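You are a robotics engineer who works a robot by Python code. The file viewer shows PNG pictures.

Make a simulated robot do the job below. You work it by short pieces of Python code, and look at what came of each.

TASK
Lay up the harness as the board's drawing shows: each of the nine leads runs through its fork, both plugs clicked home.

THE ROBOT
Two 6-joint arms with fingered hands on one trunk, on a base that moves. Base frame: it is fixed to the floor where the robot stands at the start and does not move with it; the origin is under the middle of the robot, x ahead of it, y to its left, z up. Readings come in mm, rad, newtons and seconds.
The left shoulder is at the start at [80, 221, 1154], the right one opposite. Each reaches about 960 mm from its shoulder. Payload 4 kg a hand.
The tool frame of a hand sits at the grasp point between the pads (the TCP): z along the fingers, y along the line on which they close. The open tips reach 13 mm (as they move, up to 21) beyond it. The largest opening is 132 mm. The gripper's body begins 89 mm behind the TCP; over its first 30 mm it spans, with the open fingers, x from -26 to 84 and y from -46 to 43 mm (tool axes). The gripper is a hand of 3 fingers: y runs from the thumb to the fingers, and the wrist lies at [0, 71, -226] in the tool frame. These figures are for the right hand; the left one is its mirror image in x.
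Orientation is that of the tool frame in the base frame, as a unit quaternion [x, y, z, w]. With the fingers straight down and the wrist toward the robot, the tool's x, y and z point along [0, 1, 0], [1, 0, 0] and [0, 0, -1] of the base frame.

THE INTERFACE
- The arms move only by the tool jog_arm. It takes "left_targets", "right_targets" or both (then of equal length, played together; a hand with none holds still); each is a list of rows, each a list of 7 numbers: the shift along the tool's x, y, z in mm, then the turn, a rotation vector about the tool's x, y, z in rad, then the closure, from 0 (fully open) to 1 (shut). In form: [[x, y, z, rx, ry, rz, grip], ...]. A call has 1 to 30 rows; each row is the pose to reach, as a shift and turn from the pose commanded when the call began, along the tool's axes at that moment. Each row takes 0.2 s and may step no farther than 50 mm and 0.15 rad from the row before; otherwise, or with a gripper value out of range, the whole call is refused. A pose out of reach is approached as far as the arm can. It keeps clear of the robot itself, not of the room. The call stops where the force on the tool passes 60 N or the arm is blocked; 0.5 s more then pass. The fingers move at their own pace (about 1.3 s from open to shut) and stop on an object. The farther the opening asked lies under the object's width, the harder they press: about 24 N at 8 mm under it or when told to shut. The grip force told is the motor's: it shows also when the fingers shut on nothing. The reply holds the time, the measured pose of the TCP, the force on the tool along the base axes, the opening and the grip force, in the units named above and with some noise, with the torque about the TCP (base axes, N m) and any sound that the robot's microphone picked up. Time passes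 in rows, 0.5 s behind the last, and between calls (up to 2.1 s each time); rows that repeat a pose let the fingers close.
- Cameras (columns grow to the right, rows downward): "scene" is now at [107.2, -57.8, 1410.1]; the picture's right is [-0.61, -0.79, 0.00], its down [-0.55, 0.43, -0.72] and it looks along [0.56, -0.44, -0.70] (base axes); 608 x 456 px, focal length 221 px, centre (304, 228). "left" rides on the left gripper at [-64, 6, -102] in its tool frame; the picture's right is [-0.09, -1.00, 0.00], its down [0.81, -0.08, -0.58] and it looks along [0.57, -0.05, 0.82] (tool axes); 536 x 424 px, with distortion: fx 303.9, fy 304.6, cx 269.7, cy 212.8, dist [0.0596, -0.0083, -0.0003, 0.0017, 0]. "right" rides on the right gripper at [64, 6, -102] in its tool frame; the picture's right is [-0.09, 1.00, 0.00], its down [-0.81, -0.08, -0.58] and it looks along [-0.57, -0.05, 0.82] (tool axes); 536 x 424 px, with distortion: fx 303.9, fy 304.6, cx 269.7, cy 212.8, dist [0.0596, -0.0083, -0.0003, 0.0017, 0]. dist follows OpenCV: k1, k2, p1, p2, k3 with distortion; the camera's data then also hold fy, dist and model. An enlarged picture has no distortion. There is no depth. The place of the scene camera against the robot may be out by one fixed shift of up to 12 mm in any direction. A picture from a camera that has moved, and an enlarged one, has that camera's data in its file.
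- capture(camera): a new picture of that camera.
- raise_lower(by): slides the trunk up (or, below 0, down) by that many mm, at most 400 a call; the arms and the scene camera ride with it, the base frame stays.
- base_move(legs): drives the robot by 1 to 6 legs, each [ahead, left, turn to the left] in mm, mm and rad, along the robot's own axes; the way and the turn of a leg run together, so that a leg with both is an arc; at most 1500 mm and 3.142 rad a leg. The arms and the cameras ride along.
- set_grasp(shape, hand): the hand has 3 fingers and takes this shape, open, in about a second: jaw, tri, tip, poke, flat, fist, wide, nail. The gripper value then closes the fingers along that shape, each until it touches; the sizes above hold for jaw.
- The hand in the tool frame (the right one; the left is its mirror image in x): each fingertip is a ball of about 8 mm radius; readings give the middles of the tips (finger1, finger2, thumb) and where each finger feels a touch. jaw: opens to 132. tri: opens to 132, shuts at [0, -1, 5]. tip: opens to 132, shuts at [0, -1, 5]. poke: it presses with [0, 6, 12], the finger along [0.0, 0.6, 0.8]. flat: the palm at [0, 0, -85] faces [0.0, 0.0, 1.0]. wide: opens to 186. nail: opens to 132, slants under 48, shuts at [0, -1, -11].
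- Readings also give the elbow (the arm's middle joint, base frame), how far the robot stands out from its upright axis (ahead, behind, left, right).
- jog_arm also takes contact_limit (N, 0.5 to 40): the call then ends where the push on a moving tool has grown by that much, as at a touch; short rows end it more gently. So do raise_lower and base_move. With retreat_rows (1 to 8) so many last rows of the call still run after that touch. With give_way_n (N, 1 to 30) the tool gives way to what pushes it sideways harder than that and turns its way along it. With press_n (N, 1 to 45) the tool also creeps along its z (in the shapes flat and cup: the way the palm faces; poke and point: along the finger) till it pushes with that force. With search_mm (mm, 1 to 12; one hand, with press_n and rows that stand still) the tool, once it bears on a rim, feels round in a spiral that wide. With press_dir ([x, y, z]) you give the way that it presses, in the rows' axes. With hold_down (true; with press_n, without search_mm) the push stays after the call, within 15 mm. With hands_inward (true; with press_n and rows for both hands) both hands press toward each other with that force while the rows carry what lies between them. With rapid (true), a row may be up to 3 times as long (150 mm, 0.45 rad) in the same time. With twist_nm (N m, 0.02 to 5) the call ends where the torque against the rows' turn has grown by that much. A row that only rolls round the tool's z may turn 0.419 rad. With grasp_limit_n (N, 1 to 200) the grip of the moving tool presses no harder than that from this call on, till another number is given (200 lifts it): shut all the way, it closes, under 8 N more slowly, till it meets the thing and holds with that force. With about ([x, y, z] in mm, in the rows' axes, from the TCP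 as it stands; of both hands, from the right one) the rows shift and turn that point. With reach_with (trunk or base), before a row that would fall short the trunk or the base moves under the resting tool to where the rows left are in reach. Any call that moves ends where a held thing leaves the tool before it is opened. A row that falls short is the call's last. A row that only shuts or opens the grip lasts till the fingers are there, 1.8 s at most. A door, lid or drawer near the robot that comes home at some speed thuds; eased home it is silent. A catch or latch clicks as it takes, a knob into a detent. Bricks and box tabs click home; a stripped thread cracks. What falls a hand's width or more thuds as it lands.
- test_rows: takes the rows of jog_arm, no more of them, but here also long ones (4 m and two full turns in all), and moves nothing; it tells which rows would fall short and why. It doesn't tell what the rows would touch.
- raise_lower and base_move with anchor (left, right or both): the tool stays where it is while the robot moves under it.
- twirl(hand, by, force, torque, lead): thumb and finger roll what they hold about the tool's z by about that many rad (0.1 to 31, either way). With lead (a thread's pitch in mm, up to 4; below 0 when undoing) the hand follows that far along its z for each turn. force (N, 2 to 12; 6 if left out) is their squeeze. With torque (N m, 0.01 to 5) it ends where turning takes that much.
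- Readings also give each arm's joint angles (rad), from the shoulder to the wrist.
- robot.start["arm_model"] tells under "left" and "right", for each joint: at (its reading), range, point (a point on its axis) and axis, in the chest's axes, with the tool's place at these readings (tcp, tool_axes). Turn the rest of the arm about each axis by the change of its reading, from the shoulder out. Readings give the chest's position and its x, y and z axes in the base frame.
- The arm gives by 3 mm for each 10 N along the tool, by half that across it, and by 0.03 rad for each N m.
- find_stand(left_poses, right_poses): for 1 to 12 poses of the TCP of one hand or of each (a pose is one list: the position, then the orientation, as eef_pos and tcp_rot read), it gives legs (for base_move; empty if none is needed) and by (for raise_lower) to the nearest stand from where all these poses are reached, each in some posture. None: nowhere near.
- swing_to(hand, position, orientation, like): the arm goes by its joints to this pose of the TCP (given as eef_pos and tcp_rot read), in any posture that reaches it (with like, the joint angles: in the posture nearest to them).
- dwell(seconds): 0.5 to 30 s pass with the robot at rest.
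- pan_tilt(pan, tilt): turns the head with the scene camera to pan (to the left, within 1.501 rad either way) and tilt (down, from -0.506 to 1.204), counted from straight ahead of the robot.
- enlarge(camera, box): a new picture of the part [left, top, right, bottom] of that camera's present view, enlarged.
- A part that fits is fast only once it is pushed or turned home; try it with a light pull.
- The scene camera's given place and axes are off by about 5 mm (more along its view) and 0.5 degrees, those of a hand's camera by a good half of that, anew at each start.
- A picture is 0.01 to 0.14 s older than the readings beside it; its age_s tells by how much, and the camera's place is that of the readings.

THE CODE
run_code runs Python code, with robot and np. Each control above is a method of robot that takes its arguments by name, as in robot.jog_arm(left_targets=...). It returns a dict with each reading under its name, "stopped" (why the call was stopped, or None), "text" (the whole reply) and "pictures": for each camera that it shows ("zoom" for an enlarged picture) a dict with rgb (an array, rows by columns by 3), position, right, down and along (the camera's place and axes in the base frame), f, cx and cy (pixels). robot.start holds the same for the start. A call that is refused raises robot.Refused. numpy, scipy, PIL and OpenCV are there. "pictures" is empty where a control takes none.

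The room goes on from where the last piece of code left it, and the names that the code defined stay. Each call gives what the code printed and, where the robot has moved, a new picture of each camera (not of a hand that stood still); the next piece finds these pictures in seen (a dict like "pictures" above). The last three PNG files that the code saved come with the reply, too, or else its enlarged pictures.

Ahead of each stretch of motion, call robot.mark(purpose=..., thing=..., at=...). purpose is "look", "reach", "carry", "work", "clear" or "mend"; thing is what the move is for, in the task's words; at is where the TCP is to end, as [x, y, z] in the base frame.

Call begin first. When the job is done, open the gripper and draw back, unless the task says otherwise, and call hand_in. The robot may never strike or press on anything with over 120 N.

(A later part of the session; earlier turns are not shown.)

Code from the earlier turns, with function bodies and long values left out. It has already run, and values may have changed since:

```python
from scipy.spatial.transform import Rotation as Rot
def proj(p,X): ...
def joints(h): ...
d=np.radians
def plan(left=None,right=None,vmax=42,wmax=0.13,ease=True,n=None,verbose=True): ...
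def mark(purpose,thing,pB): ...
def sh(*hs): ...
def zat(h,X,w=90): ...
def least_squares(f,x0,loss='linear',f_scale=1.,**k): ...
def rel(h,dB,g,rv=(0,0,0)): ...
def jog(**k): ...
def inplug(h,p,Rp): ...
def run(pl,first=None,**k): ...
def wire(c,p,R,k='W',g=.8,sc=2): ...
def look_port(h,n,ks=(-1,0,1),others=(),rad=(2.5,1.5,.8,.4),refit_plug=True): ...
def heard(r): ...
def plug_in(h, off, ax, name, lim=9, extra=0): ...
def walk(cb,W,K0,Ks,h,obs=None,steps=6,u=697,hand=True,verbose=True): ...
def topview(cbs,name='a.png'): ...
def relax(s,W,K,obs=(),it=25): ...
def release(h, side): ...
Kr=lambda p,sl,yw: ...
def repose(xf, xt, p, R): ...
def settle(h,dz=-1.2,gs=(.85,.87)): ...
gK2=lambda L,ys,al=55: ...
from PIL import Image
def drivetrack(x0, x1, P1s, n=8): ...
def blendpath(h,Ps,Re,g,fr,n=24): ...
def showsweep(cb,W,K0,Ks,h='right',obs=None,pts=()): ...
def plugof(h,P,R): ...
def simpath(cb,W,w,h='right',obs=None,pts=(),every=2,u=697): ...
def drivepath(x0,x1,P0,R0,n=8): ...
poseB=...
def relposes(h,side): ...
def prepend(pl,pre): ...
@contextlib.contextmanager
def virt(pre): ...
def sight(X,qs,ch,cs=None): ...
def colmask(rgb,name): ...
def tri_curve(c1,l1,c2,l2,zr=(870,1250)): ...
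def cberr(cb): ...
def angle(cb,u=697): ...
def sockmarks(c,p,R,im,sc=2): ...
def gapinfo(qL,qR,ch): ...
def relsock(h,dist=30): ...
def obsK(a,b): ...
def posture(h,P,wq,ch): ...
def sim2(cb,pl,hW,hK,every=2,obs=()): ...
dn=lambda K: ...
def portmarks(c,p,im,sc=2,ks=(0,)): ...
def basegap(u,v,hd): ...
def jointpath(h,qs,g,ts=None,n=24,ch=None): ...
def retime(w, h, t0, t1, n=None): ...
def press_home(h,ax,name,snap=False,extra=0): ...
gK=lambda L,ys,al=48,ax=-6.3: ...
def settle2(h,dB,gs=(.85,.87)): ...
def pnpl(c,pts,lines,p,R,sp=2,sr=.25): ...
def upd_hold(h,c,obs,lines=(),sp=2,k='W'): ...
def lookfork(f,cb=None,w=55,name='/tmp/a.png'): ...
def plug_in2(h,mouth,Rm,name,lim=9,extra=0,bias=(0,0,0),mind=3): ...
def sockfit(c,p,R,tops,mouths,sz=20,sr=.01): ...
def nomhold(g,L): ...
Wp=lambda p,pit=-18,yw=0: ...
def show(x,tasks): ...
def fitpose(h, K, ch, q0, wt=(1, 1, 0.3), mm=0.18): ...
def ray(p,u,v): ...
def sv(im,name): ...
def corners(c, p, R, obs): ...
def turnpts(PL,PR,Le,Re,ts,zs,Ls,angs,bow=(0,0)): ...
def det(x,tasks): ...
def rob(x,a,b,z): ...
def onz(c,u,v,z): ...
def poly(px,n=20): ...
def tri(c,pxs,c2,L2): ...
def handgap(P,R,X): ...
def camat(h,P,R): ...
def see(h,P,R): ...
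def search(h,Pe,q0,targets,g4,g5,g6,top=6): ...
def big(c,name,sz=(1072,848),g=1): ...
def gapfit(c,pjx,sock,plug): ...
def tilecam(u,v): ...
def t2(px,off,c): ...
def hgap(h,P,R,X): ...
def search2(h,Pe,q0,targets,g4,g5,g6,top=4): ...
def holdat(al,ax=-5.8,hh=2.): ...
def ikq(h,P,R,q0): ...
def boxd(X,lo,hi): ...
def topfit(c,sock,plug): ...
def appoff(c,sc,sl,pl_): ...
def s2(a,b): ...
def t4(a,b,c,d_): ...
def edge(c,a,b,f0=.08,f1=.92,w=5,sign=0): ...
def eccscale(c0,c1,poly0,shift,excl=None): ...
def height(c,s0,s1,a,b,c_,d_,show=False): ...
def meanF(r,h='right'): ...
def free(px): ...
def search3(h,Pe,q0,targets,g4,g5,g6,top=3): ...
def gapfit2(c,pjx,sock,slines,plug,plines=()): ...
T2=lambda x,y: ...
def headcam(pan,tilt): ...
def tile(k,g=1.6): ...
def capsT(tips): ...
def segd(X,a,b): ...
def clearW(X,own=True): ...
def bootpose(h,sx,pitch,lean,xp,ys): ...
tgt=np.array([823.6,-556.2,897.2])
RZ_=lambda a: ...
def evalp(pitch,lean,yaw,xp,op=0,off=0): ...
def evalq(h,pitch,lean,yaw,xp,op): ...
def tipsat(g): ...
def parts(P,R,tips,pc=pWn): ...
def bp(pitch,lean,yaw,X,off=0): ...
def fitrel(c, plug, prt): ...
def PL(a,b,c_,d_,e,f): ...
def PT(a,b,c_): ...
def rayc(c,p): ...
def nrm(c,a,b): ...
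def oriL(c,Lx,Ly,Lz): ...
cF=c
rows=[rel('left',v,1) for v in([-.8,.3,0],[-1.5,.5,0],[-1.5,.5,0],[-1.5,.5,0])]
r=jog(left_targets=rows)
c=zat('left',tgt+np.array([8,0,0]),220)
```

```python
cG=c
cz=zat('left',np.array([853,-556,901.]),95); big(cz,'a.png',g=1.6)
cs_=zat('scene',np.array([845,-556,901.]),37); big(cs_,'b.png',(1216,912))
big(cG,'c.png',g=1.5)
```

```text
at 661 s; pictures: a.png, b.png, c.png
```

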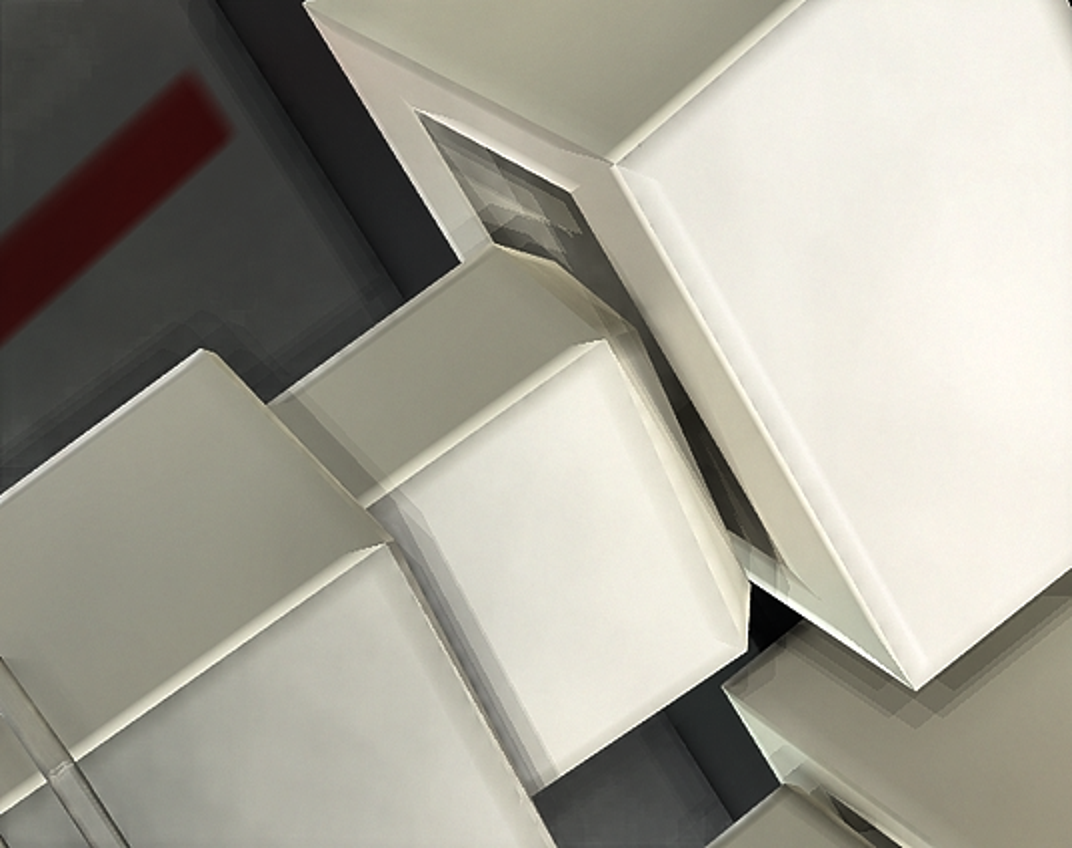

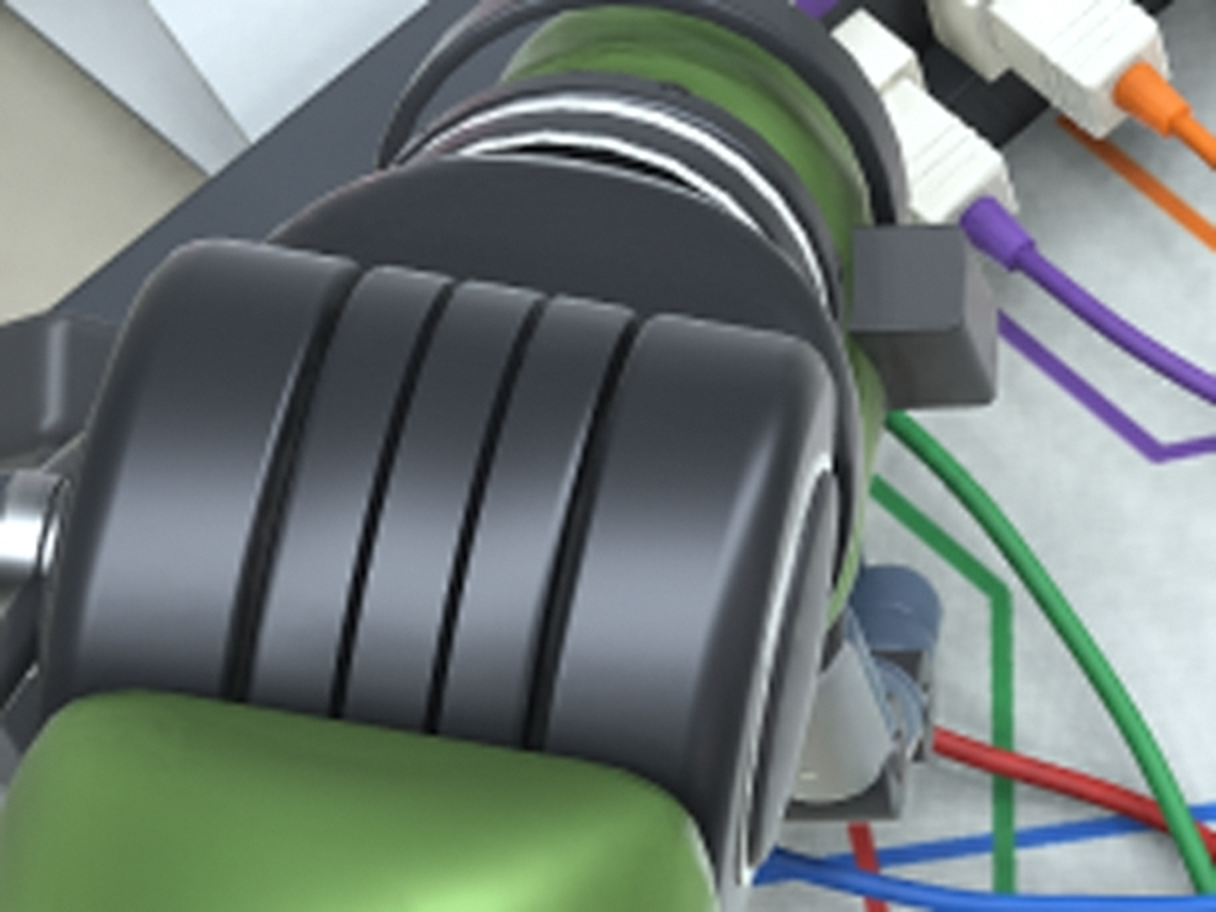

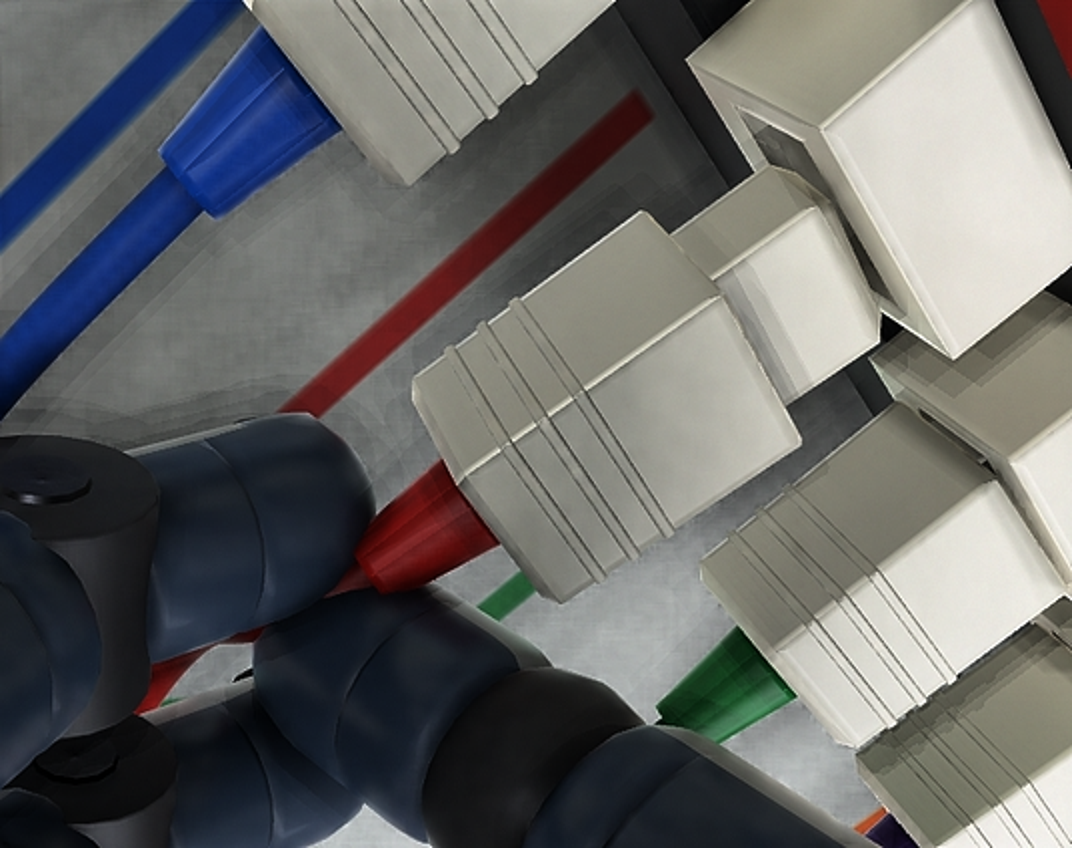

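```python
def fitport(obs,dims=None):
    def res(x):
        R=Rot.from_rotvec(x[3:6]).as_matrix();hw_,hh_,ow,oh=x[6:10] if dims is None else dims;o=[]
        for cc,(n,kind,sy,sz),px in obs:
            X=np.array([0,-32*(n-3)+sy*(hw_ if kind=='o' else ow),sz*(hh_ if kind=='o' else oh)])
            Y=x[:3]+R@X;sc=cc['f']/np.linalg.norm(Y-cc['position']);o+=list((proj(cc,Y)-np.array(px)/2)/sc/.12)
        return np.r_[o,x[3:6]/.01,(x[6:10]-[10.7,10.7,7,4.8])/3]
    s=least_squares(res,np.r_[856,-555,900,0,0,0,10.7,10.7,7,4.8]);print('rms',(np.sqrt(np.mean(s.fun[:-7]**2))*.12).round(2),s.x[:3].round(2),np.degrees(s.x[3:6]).round(2),s.x[6:].round(2));return s.x
obs=[(cz,(3,'o',1,1),(614,164)),(cz,(3,'o',-1,1),(916,690)),(cz,(3,'o',1,-1),(304,4)),(cz,(4,'o',1,-1),(722,686)),(cG,(4,'o',1,1),(1011,462)),(cG,(3,'o',1,1),(822,130)),(cG,(3,'o',-1,1),(954,359)),(cG,(3,'o',1,-1),(688,60)),(cG,(4,'o',1,-1),(869,362)),
 (cz,(3,'i',1,-1),(414,109)),(cz,(3,'i',1,1),(574,191)),(cz,(3,'i',-1,1),(778,563))]
xP=fitport(obs)
def fitplug(obs,lines,x0):
    def res(x):
        R=Rot.from_rotvec(x[3:6]).as_matrix();o=[]
        for cc,X,px in obs:
            Y=x[:3]+R@np.array(X,float);sc=cc['f']/np.linalg.norm(Y-cc['position']);o+=list((proj(cc,Y)-np.array(px)/2)/sc/.15)
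        for cc,a,b,pxs in lines:
            A,B=[proj(cc,x[:3]+R@np.array(t,float)) for t in(a,b)];t=(B-A)/np.linalg.norm(B-A);sc=cc['f']/105
            for q in pxs: e=np.array(q)/2-A;o.append((t[0]*e[1]-t[1]*e[0])/sc/.15)
        return np.array(o)
    s=least_squares(res,np.r_[x0,0,0,0]);print('rms',(np.sqrt(np.mean(s.fun**2))*.15).round(2),s.x[:3].round(2),np.degrees(s.x[3:]).round(1));return s.x[:3],Rot.from_rotvec(s.x[3:]).as_matrix()
ob=[(cz,(11,7.25,7.75),(388,543)),(cz,(11,7.25,-7.75),(203,349)),(cG,(11,-7.25,7.75),(802,442)),(cG,(11,7.25,7.75),(720,297)),(cG,(11,7.25,-7.75),(642,211)),(cG,(-9.6,7.25,-7.75),(412,378)),(cG,(-9.6,7.25,7.75),(470,474)),(cG,(-9.6,-7.25,7.75),(575,596)),
 (cz,(19.3,6.25,4.15),(606,340)),(cz,(19.3,-6.25,4.15),(747,650)),(cz,(19.3,6.25,-4.15),(494,243))]
pG,RG=fitplug(ob,[],[834,-557,897])
RP=Rot.from_rotvec(xP[3:6]).as_matrix()
print('tip-port',(RP.T@(pG+RG@[20.6,0,0]-xP[:3])).round(2),'boot end-port',(RP.T@(pG+RG@[-20,0,0]-xP[:3])).round(2))
P0,R0=poseB('left');print('boot in tool',[(R0.T@(pG+RG@[x,0,0]-P0)).round(1) for x in(-11,-20)])
Image.fromarray(wire(cG,pG,RG)).save('a.png')
```

```text
rms 0.11 [ 855.33 -555.5   900.28] [ 0.1  -0.05 -0.48] [10.4  10.34  7.6   5.01]
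rms 0.24 [ 834.67 -557.26  899.76] [ 2.7 -3.9 -3.5]
tip-port [-0.11 -3.03  0.86] boot end-port [-40.57  -0.87  -1.83]
boot in tool [array([-15.3, -11.7,   2.4]), array([-9.2, -5.1,  1.6])]
at 661 s; pictures: a.png
```

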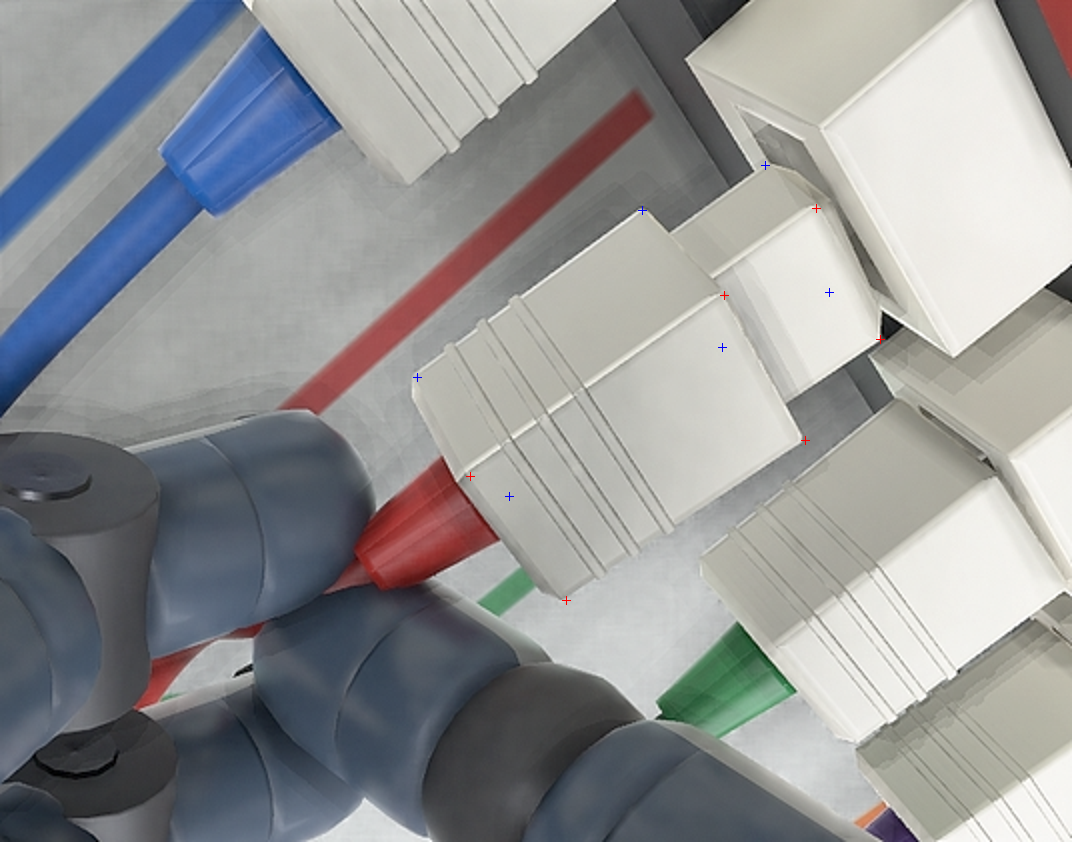

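```python
print(joints('left'))
P0,R0=poseB('left');be=pG+RG@[-20,0,0]
Rz=RZ_(d(2.5));Pn=be+Rz@(P0-be)+np.array([-.8,.9,-1.2]);Rn=Rz@R0
print(ikq('left',Pn,Rn,joints('left')))
mark('mend','red lead, white plug in port 3',Pn)
pl=plan(left=[(Pn,Rn,1)],vmax=1.2,wmax=.02,ease=False,verbose=False)
r=run(pl);sh('left');print(heard(r))
cz=zat('left',np.array([853,-556,901.]),95); big(cz,'a.png',g=1.6)
c=zat('left',tgt+np.array([8,0,0]),220); big(c,'b.png',g=1.3)
```

```text
[-0.204  0.182  1.218 -0.19  -0.511 -2.923]
(array([-0.217,  0.188,  1.2  , -0.278, -0.516, -2.809]), np.float64(6.3008141781782905e-06))
['stops so far: 2']
t 662.1 left [ 805.  -558.5  898.2] F [ 0.6 -0.7  0.7] w 0.0 gf 10.6 tips [[-11.9, 4.2, 5.3], [12.0, 1.6, 4.6], [-0.1, -3.1, 3.4]] [('left_touch', [[-11.0, -0.4, 3.4], None, None])]
[]
at 662 s; pictures: scene, a.png, b.png
```

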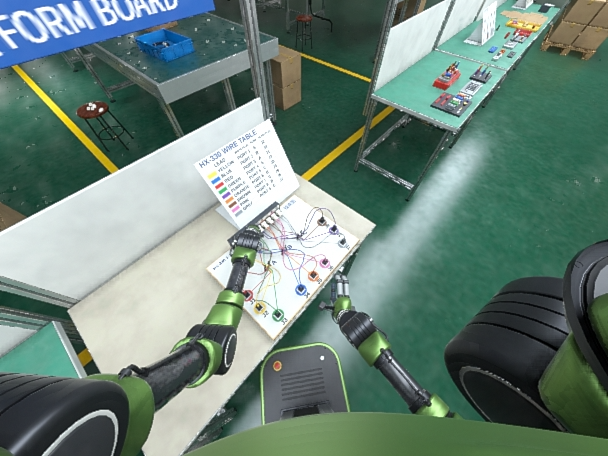

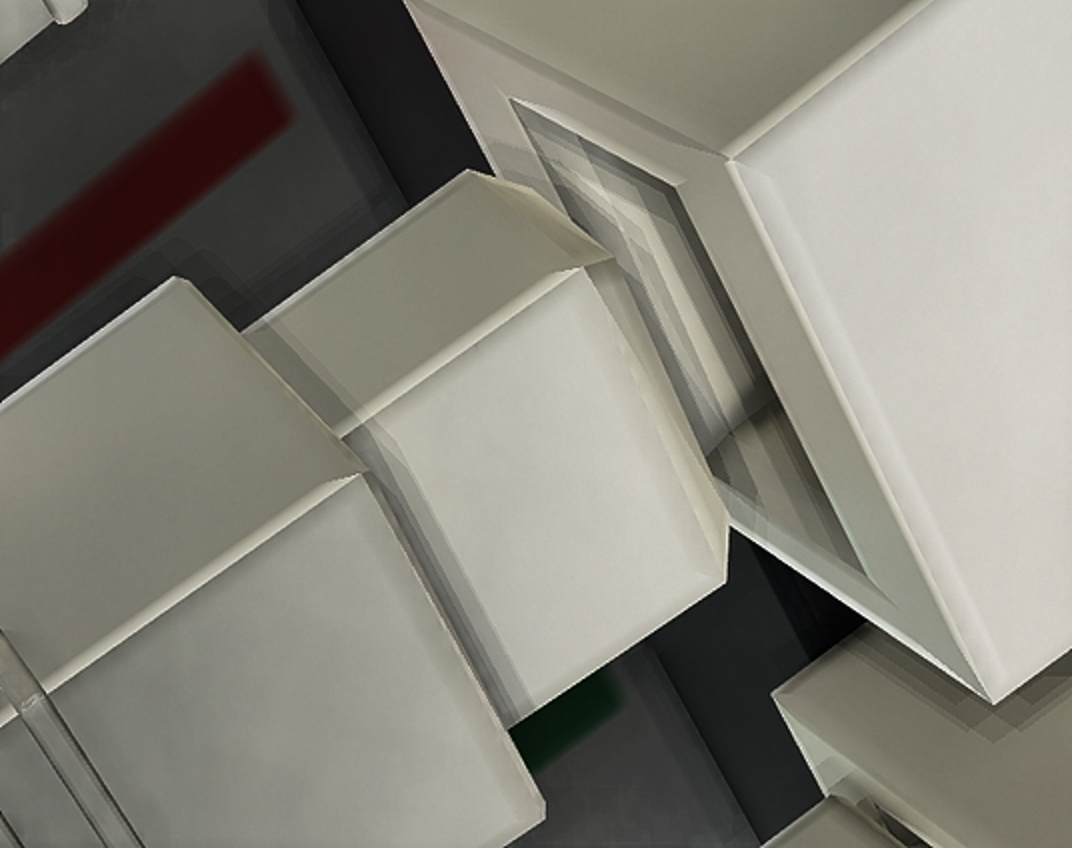

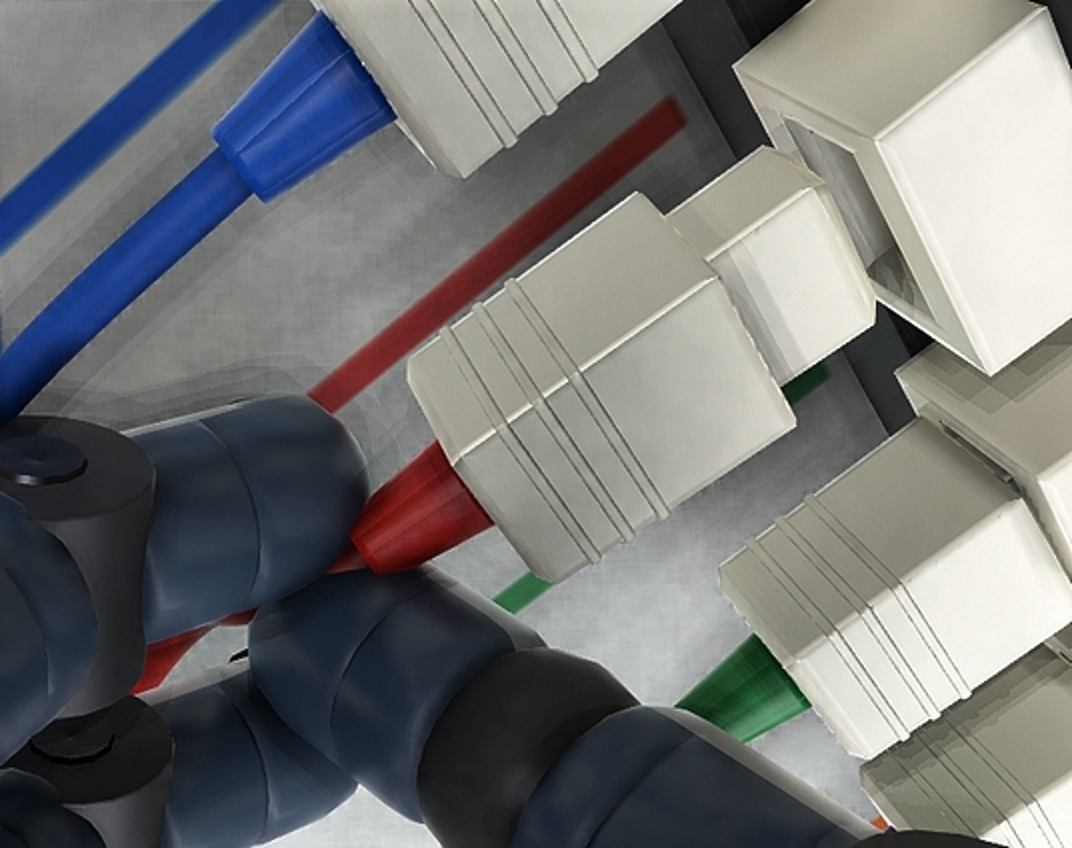

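```python
cH=c
obs=[(cz,(3,'o',1,1),(732,160)),(cz,(3,'o',-1,1),(995,704)),(cz,(4,'o',1,-1),(770,693)),(cH,(4,'o',1,1),(1044,487)),(cH,(3,'o',1,1),(877,141)),(cH,(3,'o',-1,1),(990,376)),(cH,(3,'o',1,-1),(733,66)),(cH,(4,'o',1,-1),(894,371)),
 (cz,(3,'i',1,-1),(510,98)),(cz,(3,'i',1,1),(677,186)),(cz,(3,'i',-1,1),(868,577))]
xP=fitport(obs)
ob=[(cz,(11,7.25,7.75),(361,474)),(cz,(11,7.25,-7.75),(176,276)),(cz,(11,-7.25,7.75),(546,818)),(cH,(11,-7.25,7.75),(795,426)),(cH,(11,7.25,7.75),(716,277)),(cH,(11,7.25,-7.75),(638,192)),(cH,(-9.6,7.25,-7.75),(407,357)),(cH,(-9.6,7.25,7.75),(465,454)),(cH,(-9.6,-7.25,7.75),(568,577)),
 (cz,(19.3,6.25,4.15),(584,266)),(cz,(19.3,-6.25,4.15),(726,581)),(cz,(19.3,6.25,-4.15),(469,169))]
pG,RG=fitplug(ob,[],[834,-557,897])
RP=Rot.from_rotvec(xP[3:6]).as_matrix()
print('tip-port',(RP.T@(pG+RG@[20.6,0,0]-xP[:3])).round(2),'boot end-port',(RP.T@(pG+RG@[-20,0,0]-xP[:3])).round(2),'LOS',((xP[:3]-cz['position'])/np.linalg.norm(xP[:3]-cz['position'])).round(2))
# calibration with the nose inside (picture F)
xF=fitport([(cF,(3,'o',1,1),(814,136)),(cF,(3,'o',-1,1),(949,354)),(cF,(3,'o',1,-1),(692,62)),(cF,(4,'o',1,-1),(880,349)),(cF,(4,'o',1,1),(1009,459))],dims=xP[6:10])
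pF,RF=fitplug([(cF,(11,7.25,7.75),(776,201)),(cF,(11,-7.25,7.75),(876,346)),(cF,(11,7.25,-7.75),(689,140)),(cF,(-9.6,7.25,-7.75),(481,331)),(cF,(-9.6,7.25,7.75),(548,410)),(cF,(-9.6,-7.25,7.75),(666,526))],[],[840,-557,899])
print('F nose-port',(pF+RF@[17,0,0]-xF[:3]).round(2))
```

```text
rms 0.08 [ 857.18 -556.72  900.89] [-0.46 -0.68 -0.59] [10.32 10.85  7.6   5.38]
rms 0.23 [ 835.06 -555.59  899.29] [ 3.  -3.8 -1.4]
tip-port [-1.58  0.58 -0.23] boot end-port [-42.12   1.23  -2.41] LOS [ 0.23 -0.53 -0.82]
rms 0.09 [ 856.99 -556.99  898.14] [-0.93 -0.59 -0.84] [10.7 10.7  7.   4.8]
rms 0.25 [ 842.54 -557.4   898.49] [0.7 1.2 1.2]
F nose-port [ 2.54 -0.05 -0.02]
at 662 s; pictures: none, as the robot has not moved
```

```python
mark('mend','red lead, white plug in port 3',poseB('left')[0]+[6,-.9,0])
rows=[rel('left',v,1) for v in([1,-.8,-.4],[2.5,-.9,-.5],[4,-.9,-.4],[5.2,-.9,0])]
r=jog(left_targets=rows,contact_limit=3);sh('left');print(heard(r))
cz=zat('left',np.array([853,-556,901.]),95); big(cz,'a.png',g=1.6)
c=zat('left',tgt+np.array([8,0,0]),220); big(c,'b.png',g=1.3)
```

```text
['stops so far: 2']
t 663.3 left [ 809.2 -558.5  898.5] F [-1.9  0.   0.2] w 0.0 gf 12.4 tips [[-11.5, 4.2, 4.5], [11.8, 2.4, 3.8], [-0.1, -3.1, 3.4]] [('left_touch', [[-10.3, -1.0, 2.1], None, None])]
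[]
at 663 s; pictures: scene, left, a.png, b.png
```

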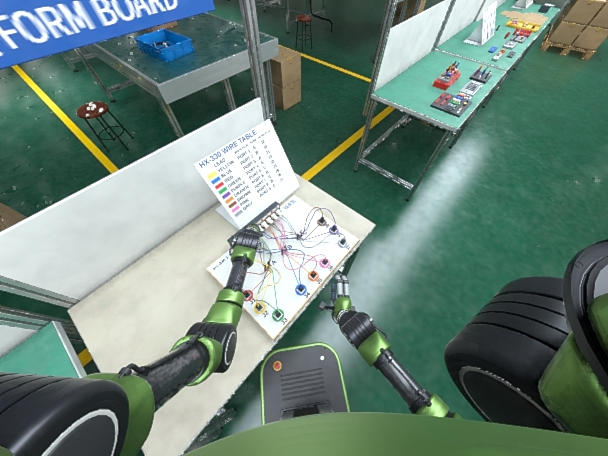

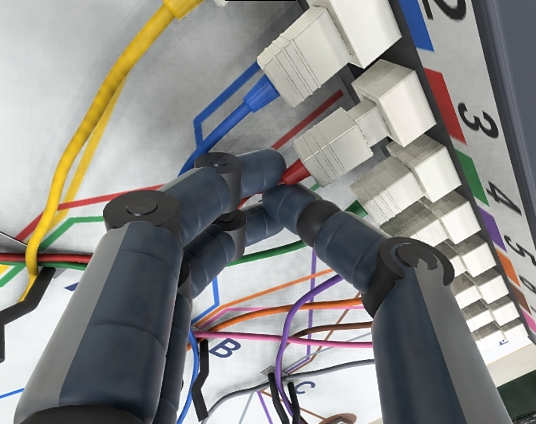

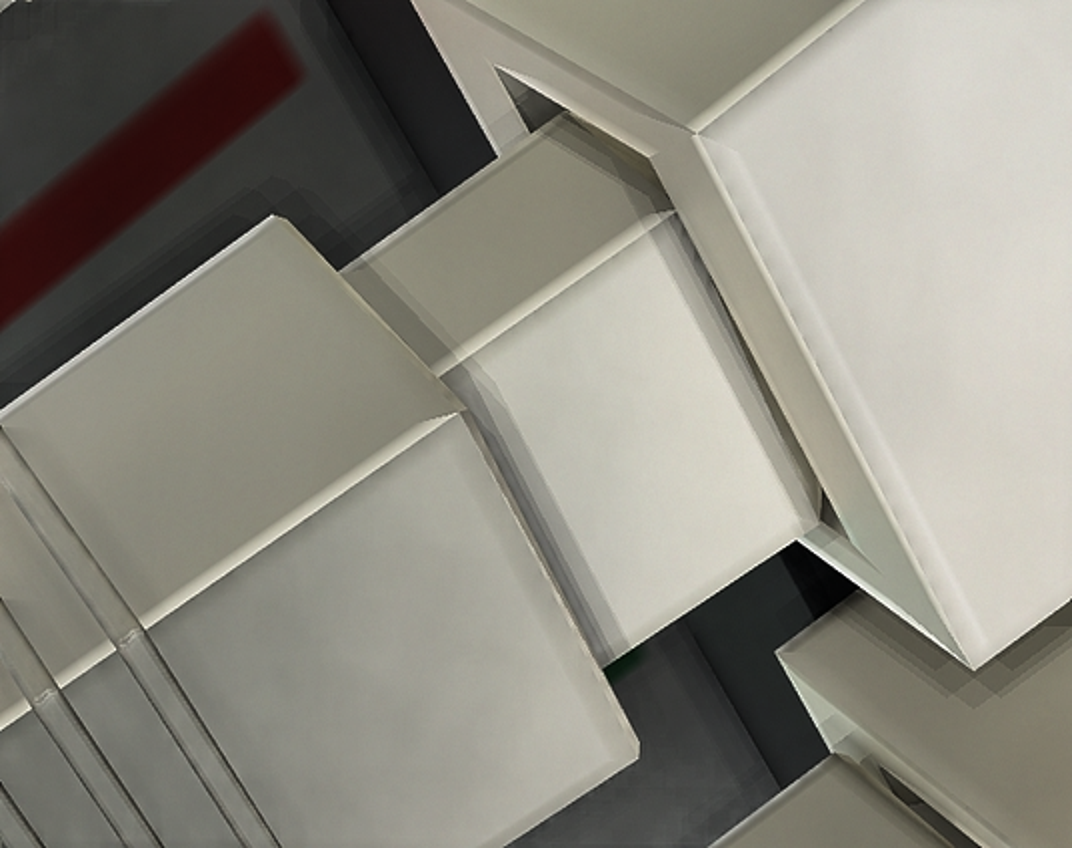

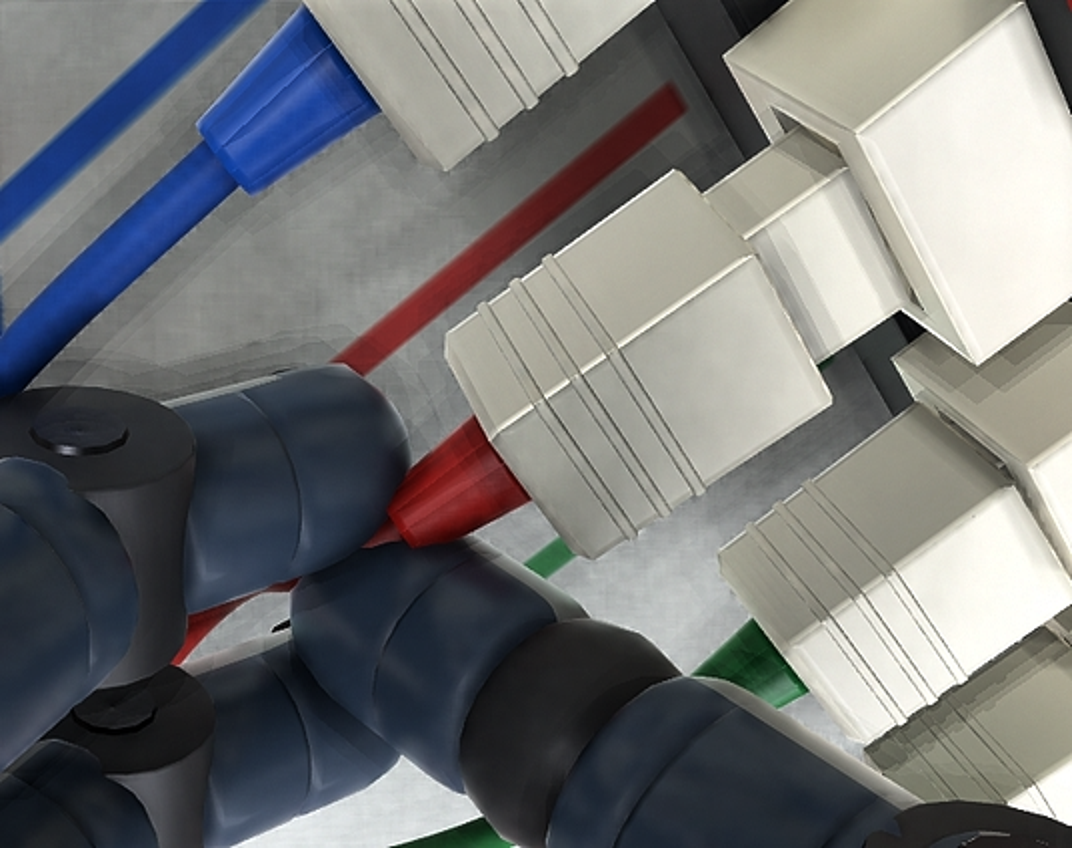

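```python
rows=[rel('left',v,1) for v in([1.2,.3,.8],[2.6,.4,1.6],[4,.4,2.1],[5,.4,2.2])]
r=jog(left_targets=rows,contact_limit=5);sh('left');print(heard(r))
c=zat('left',tgt+np.array([8,0,0]),220); big(c,'b.png',g=1.3)
```

```text
['stops so far: 2']
t 664.5 left [ 812.1 -557.9  899.9] F [-6.3  2.2  0. ] w 0.0 gf 23.9 tips [[-11.6, 5.5, 4.6], [12.3, 0.7, 2.8], [0.2, -0.2, 0.9]] [('left_touch', [[-8.8, 1.7, 1.1], None, None])]
[]
at 664 s; pictures: scene, left, b.png
```

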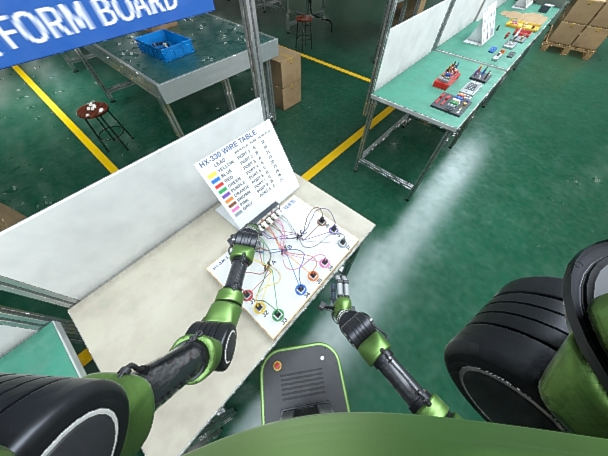

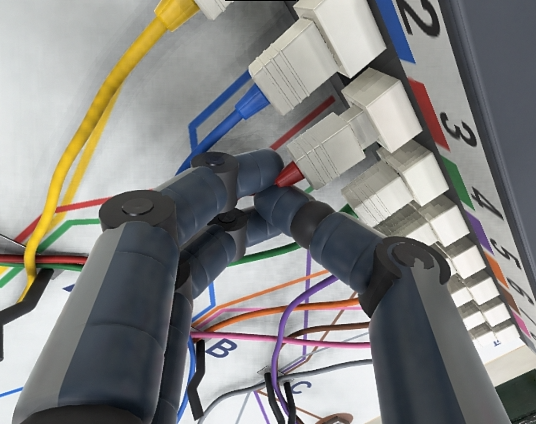

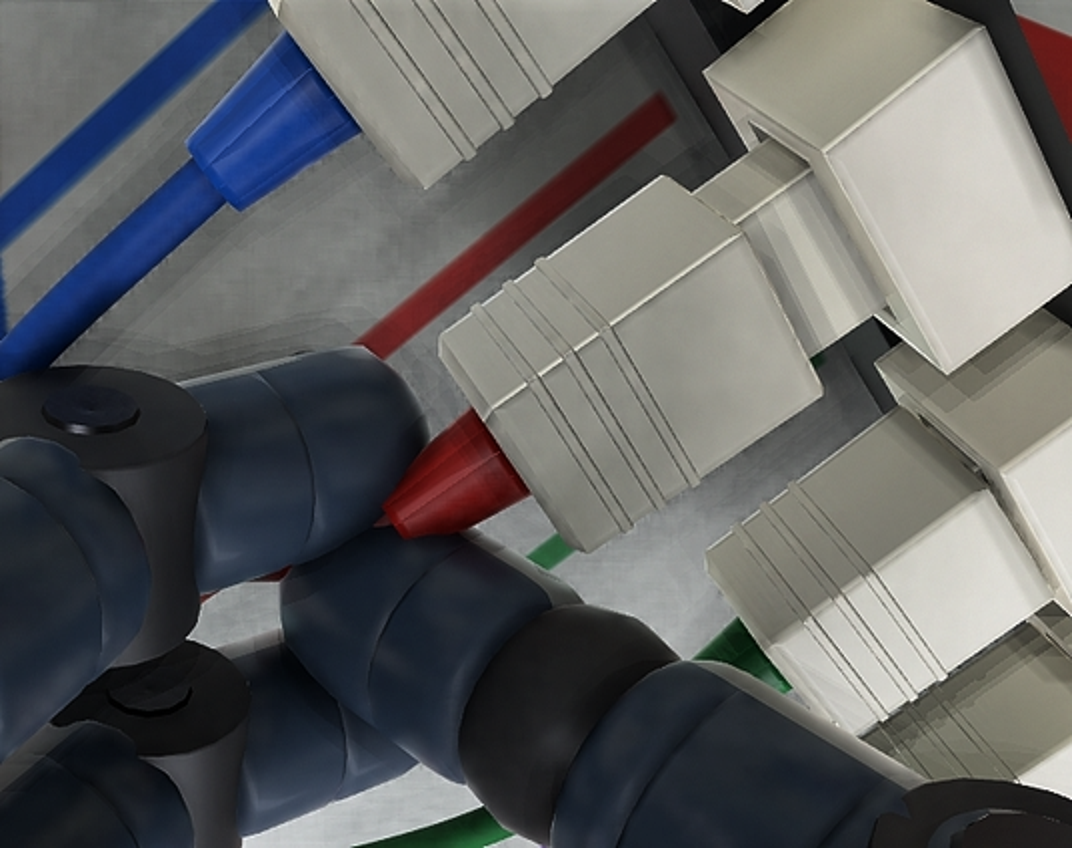

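```python
cI=c
cz=zat('left',np.array([853,-556,901.]),95); big(cz,'a.png',g=1.6)
cb=zat('left',poseB('left')[0]+[8,4,-3],100); big(cb,'b.png',g=.7)
xI=fitport([(cI,(3,'o',1,1),(826,152)),(cI,(3,'o',-1,1),(948,374)),(cI,(3,'o',1,-1),(704,71)),(cI,(4,'o',1,-1),(874,365)),(cI,(4,'o',1,1),(1007,477))],dims=[10.4,10.5,7.6,5])
pI,RI=fitplug([(cI,(11,7.25,7.75),(742,232)),(cI,(11,-7.25,7.75),(822,395)),(cI,(11,7.25,-7.75),(663,175)),(cI,(-9.6,7.25,-7.75),(439,335)),(cI,(-9.6,7.25,7.75),(492,406)),(cI,(-9.6,-7.25,7.75),(599,546))],[],[840,-557,899])
print('front-port',(pI+RI@[11,0,0]-xI[:3]).round(2))
print('red',oriL(cI,[((742,232),(492,406)),((822,395),(599,546)),((663,175),(439,335))],[((742,232),(822,395)),((606,329),(698,485)),((531,380),(631,532))],[((742,232),(663,175)),((606,329),(538,259)),((531,380),(474,305))]))
P0,R0=poseB('left');print('boot in tool',[(R0.T@(pI+RI@[x,0,0]-P0)).round(1) for x in(-11,-20)]);inplug('left',pI,RI);print(joints('left'))
```

```text
rms 0.08 [ 856.65 -555.01  901.06] [-0.27  0.01 -0.57] [10.7 10.7  7.   4.8]
rms 0.28 [ 838.72 -554.61  900.25] [-2.9  1.9 -4.7]
front-port [-6.98 -0.52 -1.15]
red (array([-1.2,  1.6, -4.9]), np.float64(0.48))
boot in tool [array([-13.9,  -8.4,   1.2]), array([-8.3, -1.6, -0.5])]
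left tips [[-22.3, 6.7, -6.1], [-33.9, -14.8, -5.2], [-26.1, -5.8, -2.3]] touch [[-21.9, 2.4, -2.2], None, None]
[-0.201  0.201  1.194 -0.25  -0.52  -2.843]
at 664 s; pictures: a.png, b.png
```

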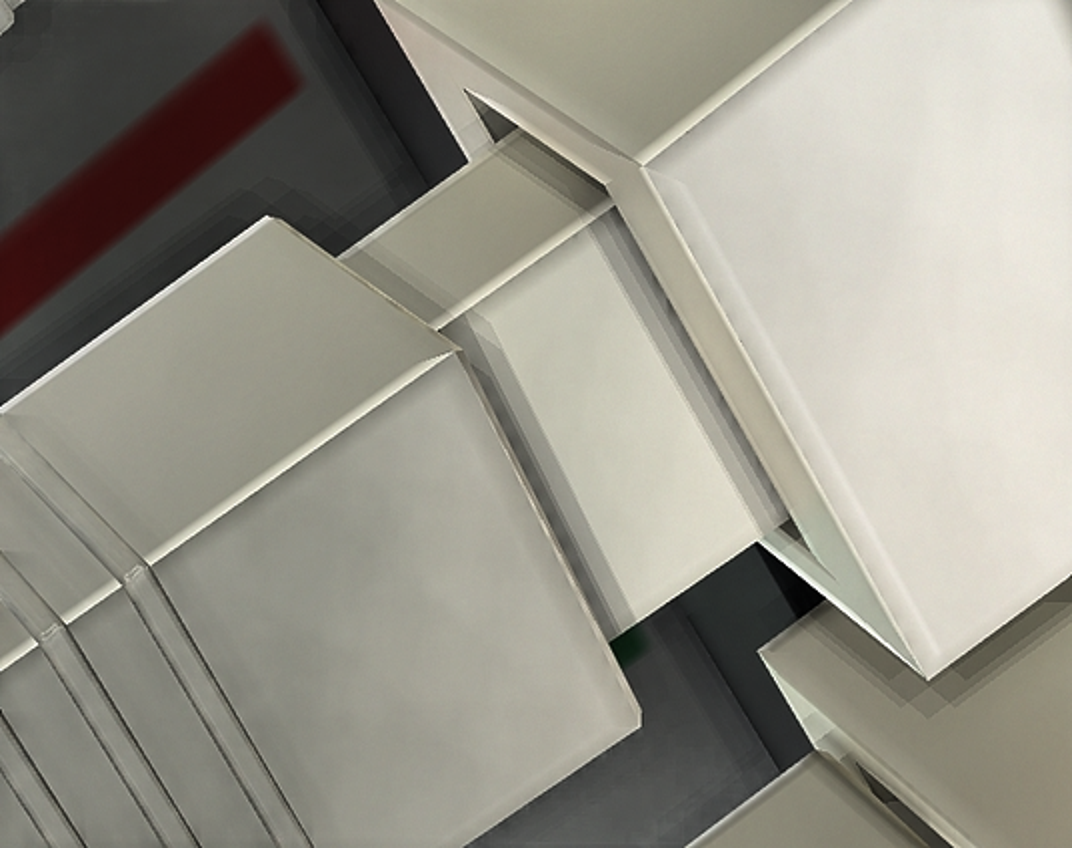

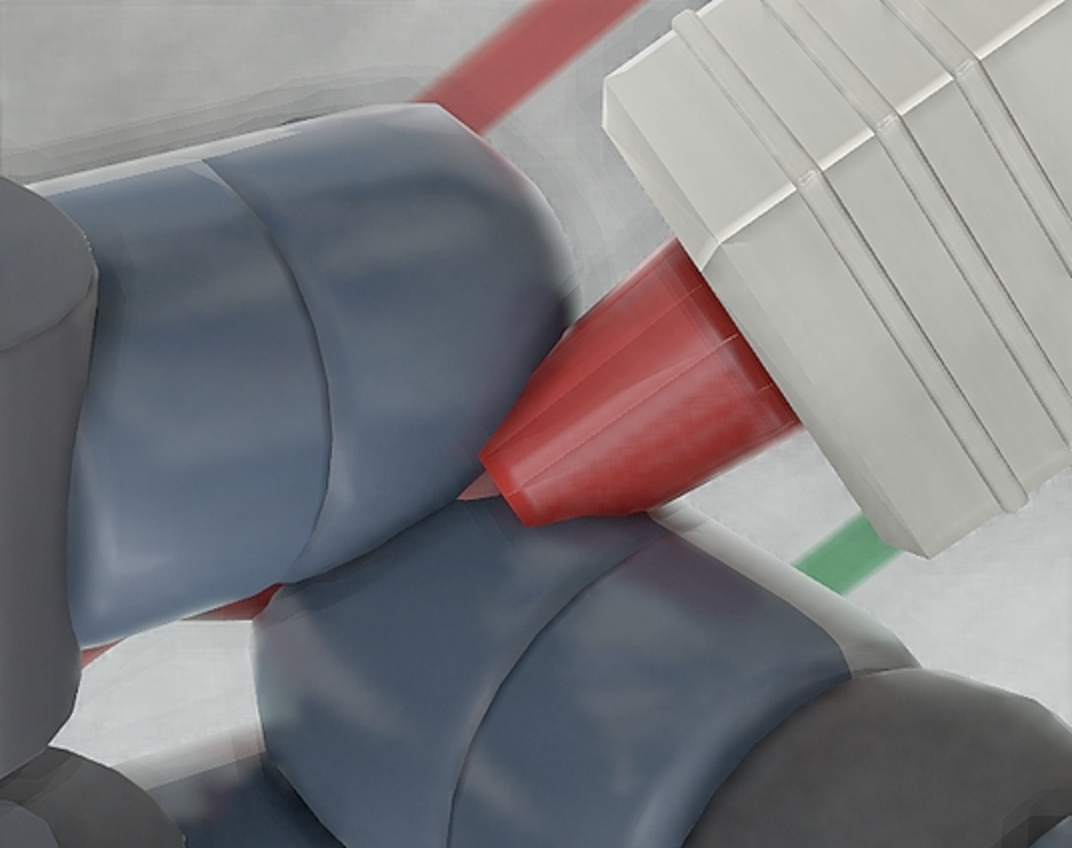

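```python
rows=[rel('left',v,1) for v in([.3,-1.3,-.4],[.8,-2.6,-.7],[1.8,-3,-.8],[1.8,-3,-.8],[1.8,-3,-.8])]
r=jog(left_targets=rows,contact_limit=5);sh('left');print(meanF(r,'left'),heard(r))
c=zat('left',tgt+np.array([8,0,0]),220); big(c,'b.png',g=1.3)
```

```text
['stops so far: 2']
t 665.6 left [ 814.3 -560.9  900.7] F [-5.7 -0.6  0.2] w 0.0 gf 24.5 tips [[-11.6, 5.5, 4.6], [12.3, 0.7, 2.8], [0.2, -0.2, 0.9]] [('left_touch', [[-9.7, 2.4, 0.9], None, None])]
['left_mean force: [-6.39, 2.36, -0.12]'] []
at 666 s; pictures: scene, left, b.png
```

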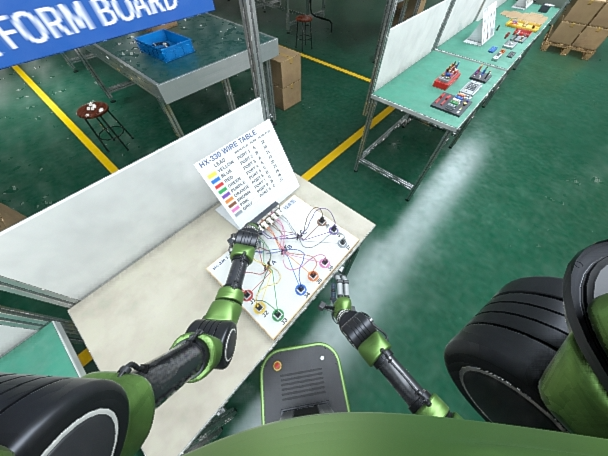

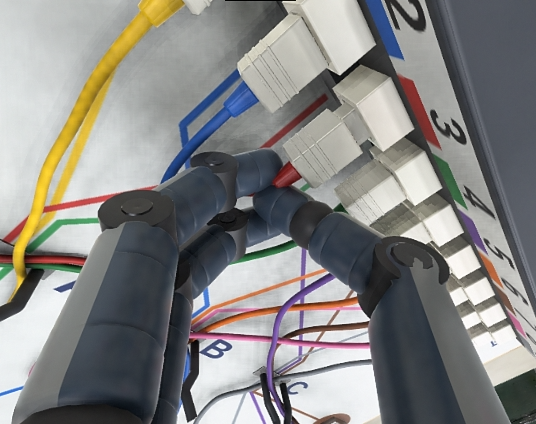

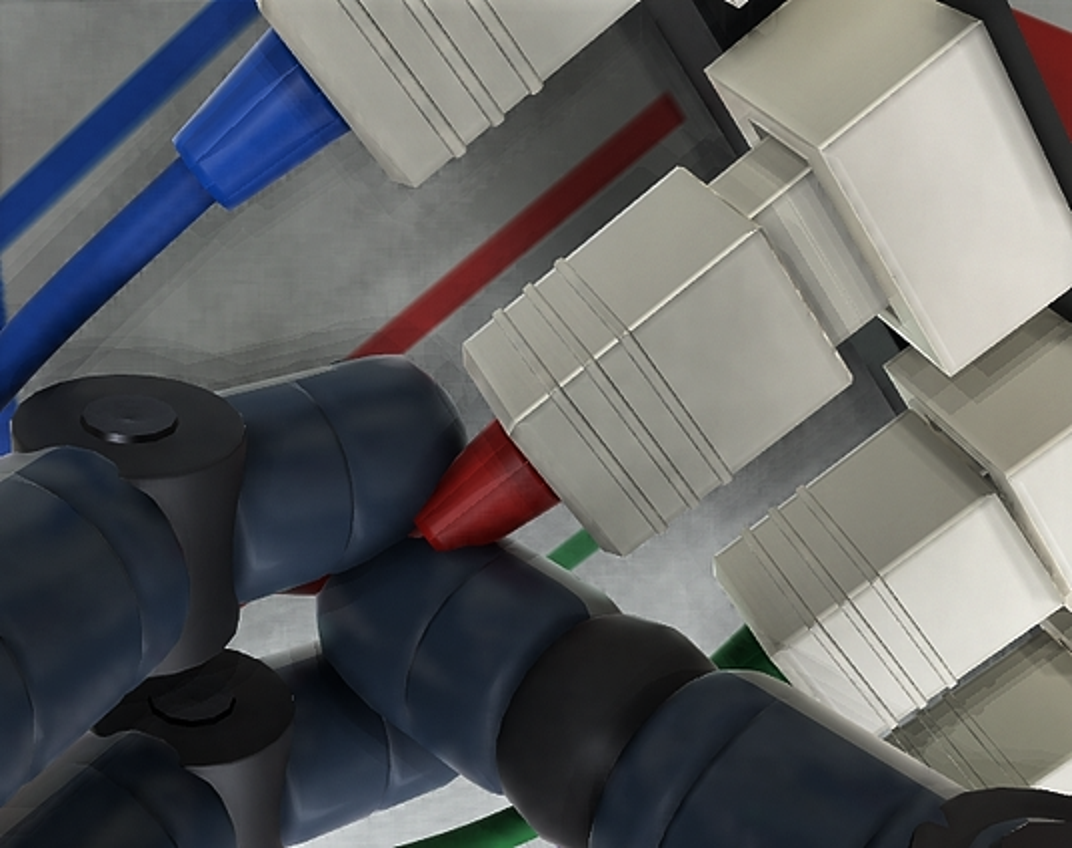

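```python
mark('work','red lead, white plug in port 3',poseB('left')[0]+[6,0,0])
rows=[rel('left',v,1) for v in([1.3,0,0],[2.6,-.1,0],[4,-.2,0],[4,-.2,0],[4,-.2,0])]
r=jog(left_targets=rows,contact_limit=8);sh('left');print(meanF(r,'left'),heard(r))
c=zat('left',tgt+np.array([8,0,0]),220); big(c,'b.png',g=1.3)
```

```text
['stops so far: 2']
t 666.9 left [ 817.5 -561.5  899.2] F [-9.9  0.3  0.4] w 0.0 gf 24.1 tips [[-11.6, 5.5, 4.6], [12.3, 0.7, 2.8], [-0.6, 2.4, 0.0]] [('left_touch', [[-10.1, 2.5, 0.5], None, None])]
['left_mean force: [-8.8, 3.37, -0.46]'] []
at 667 s; pictures: scene, b.png
```

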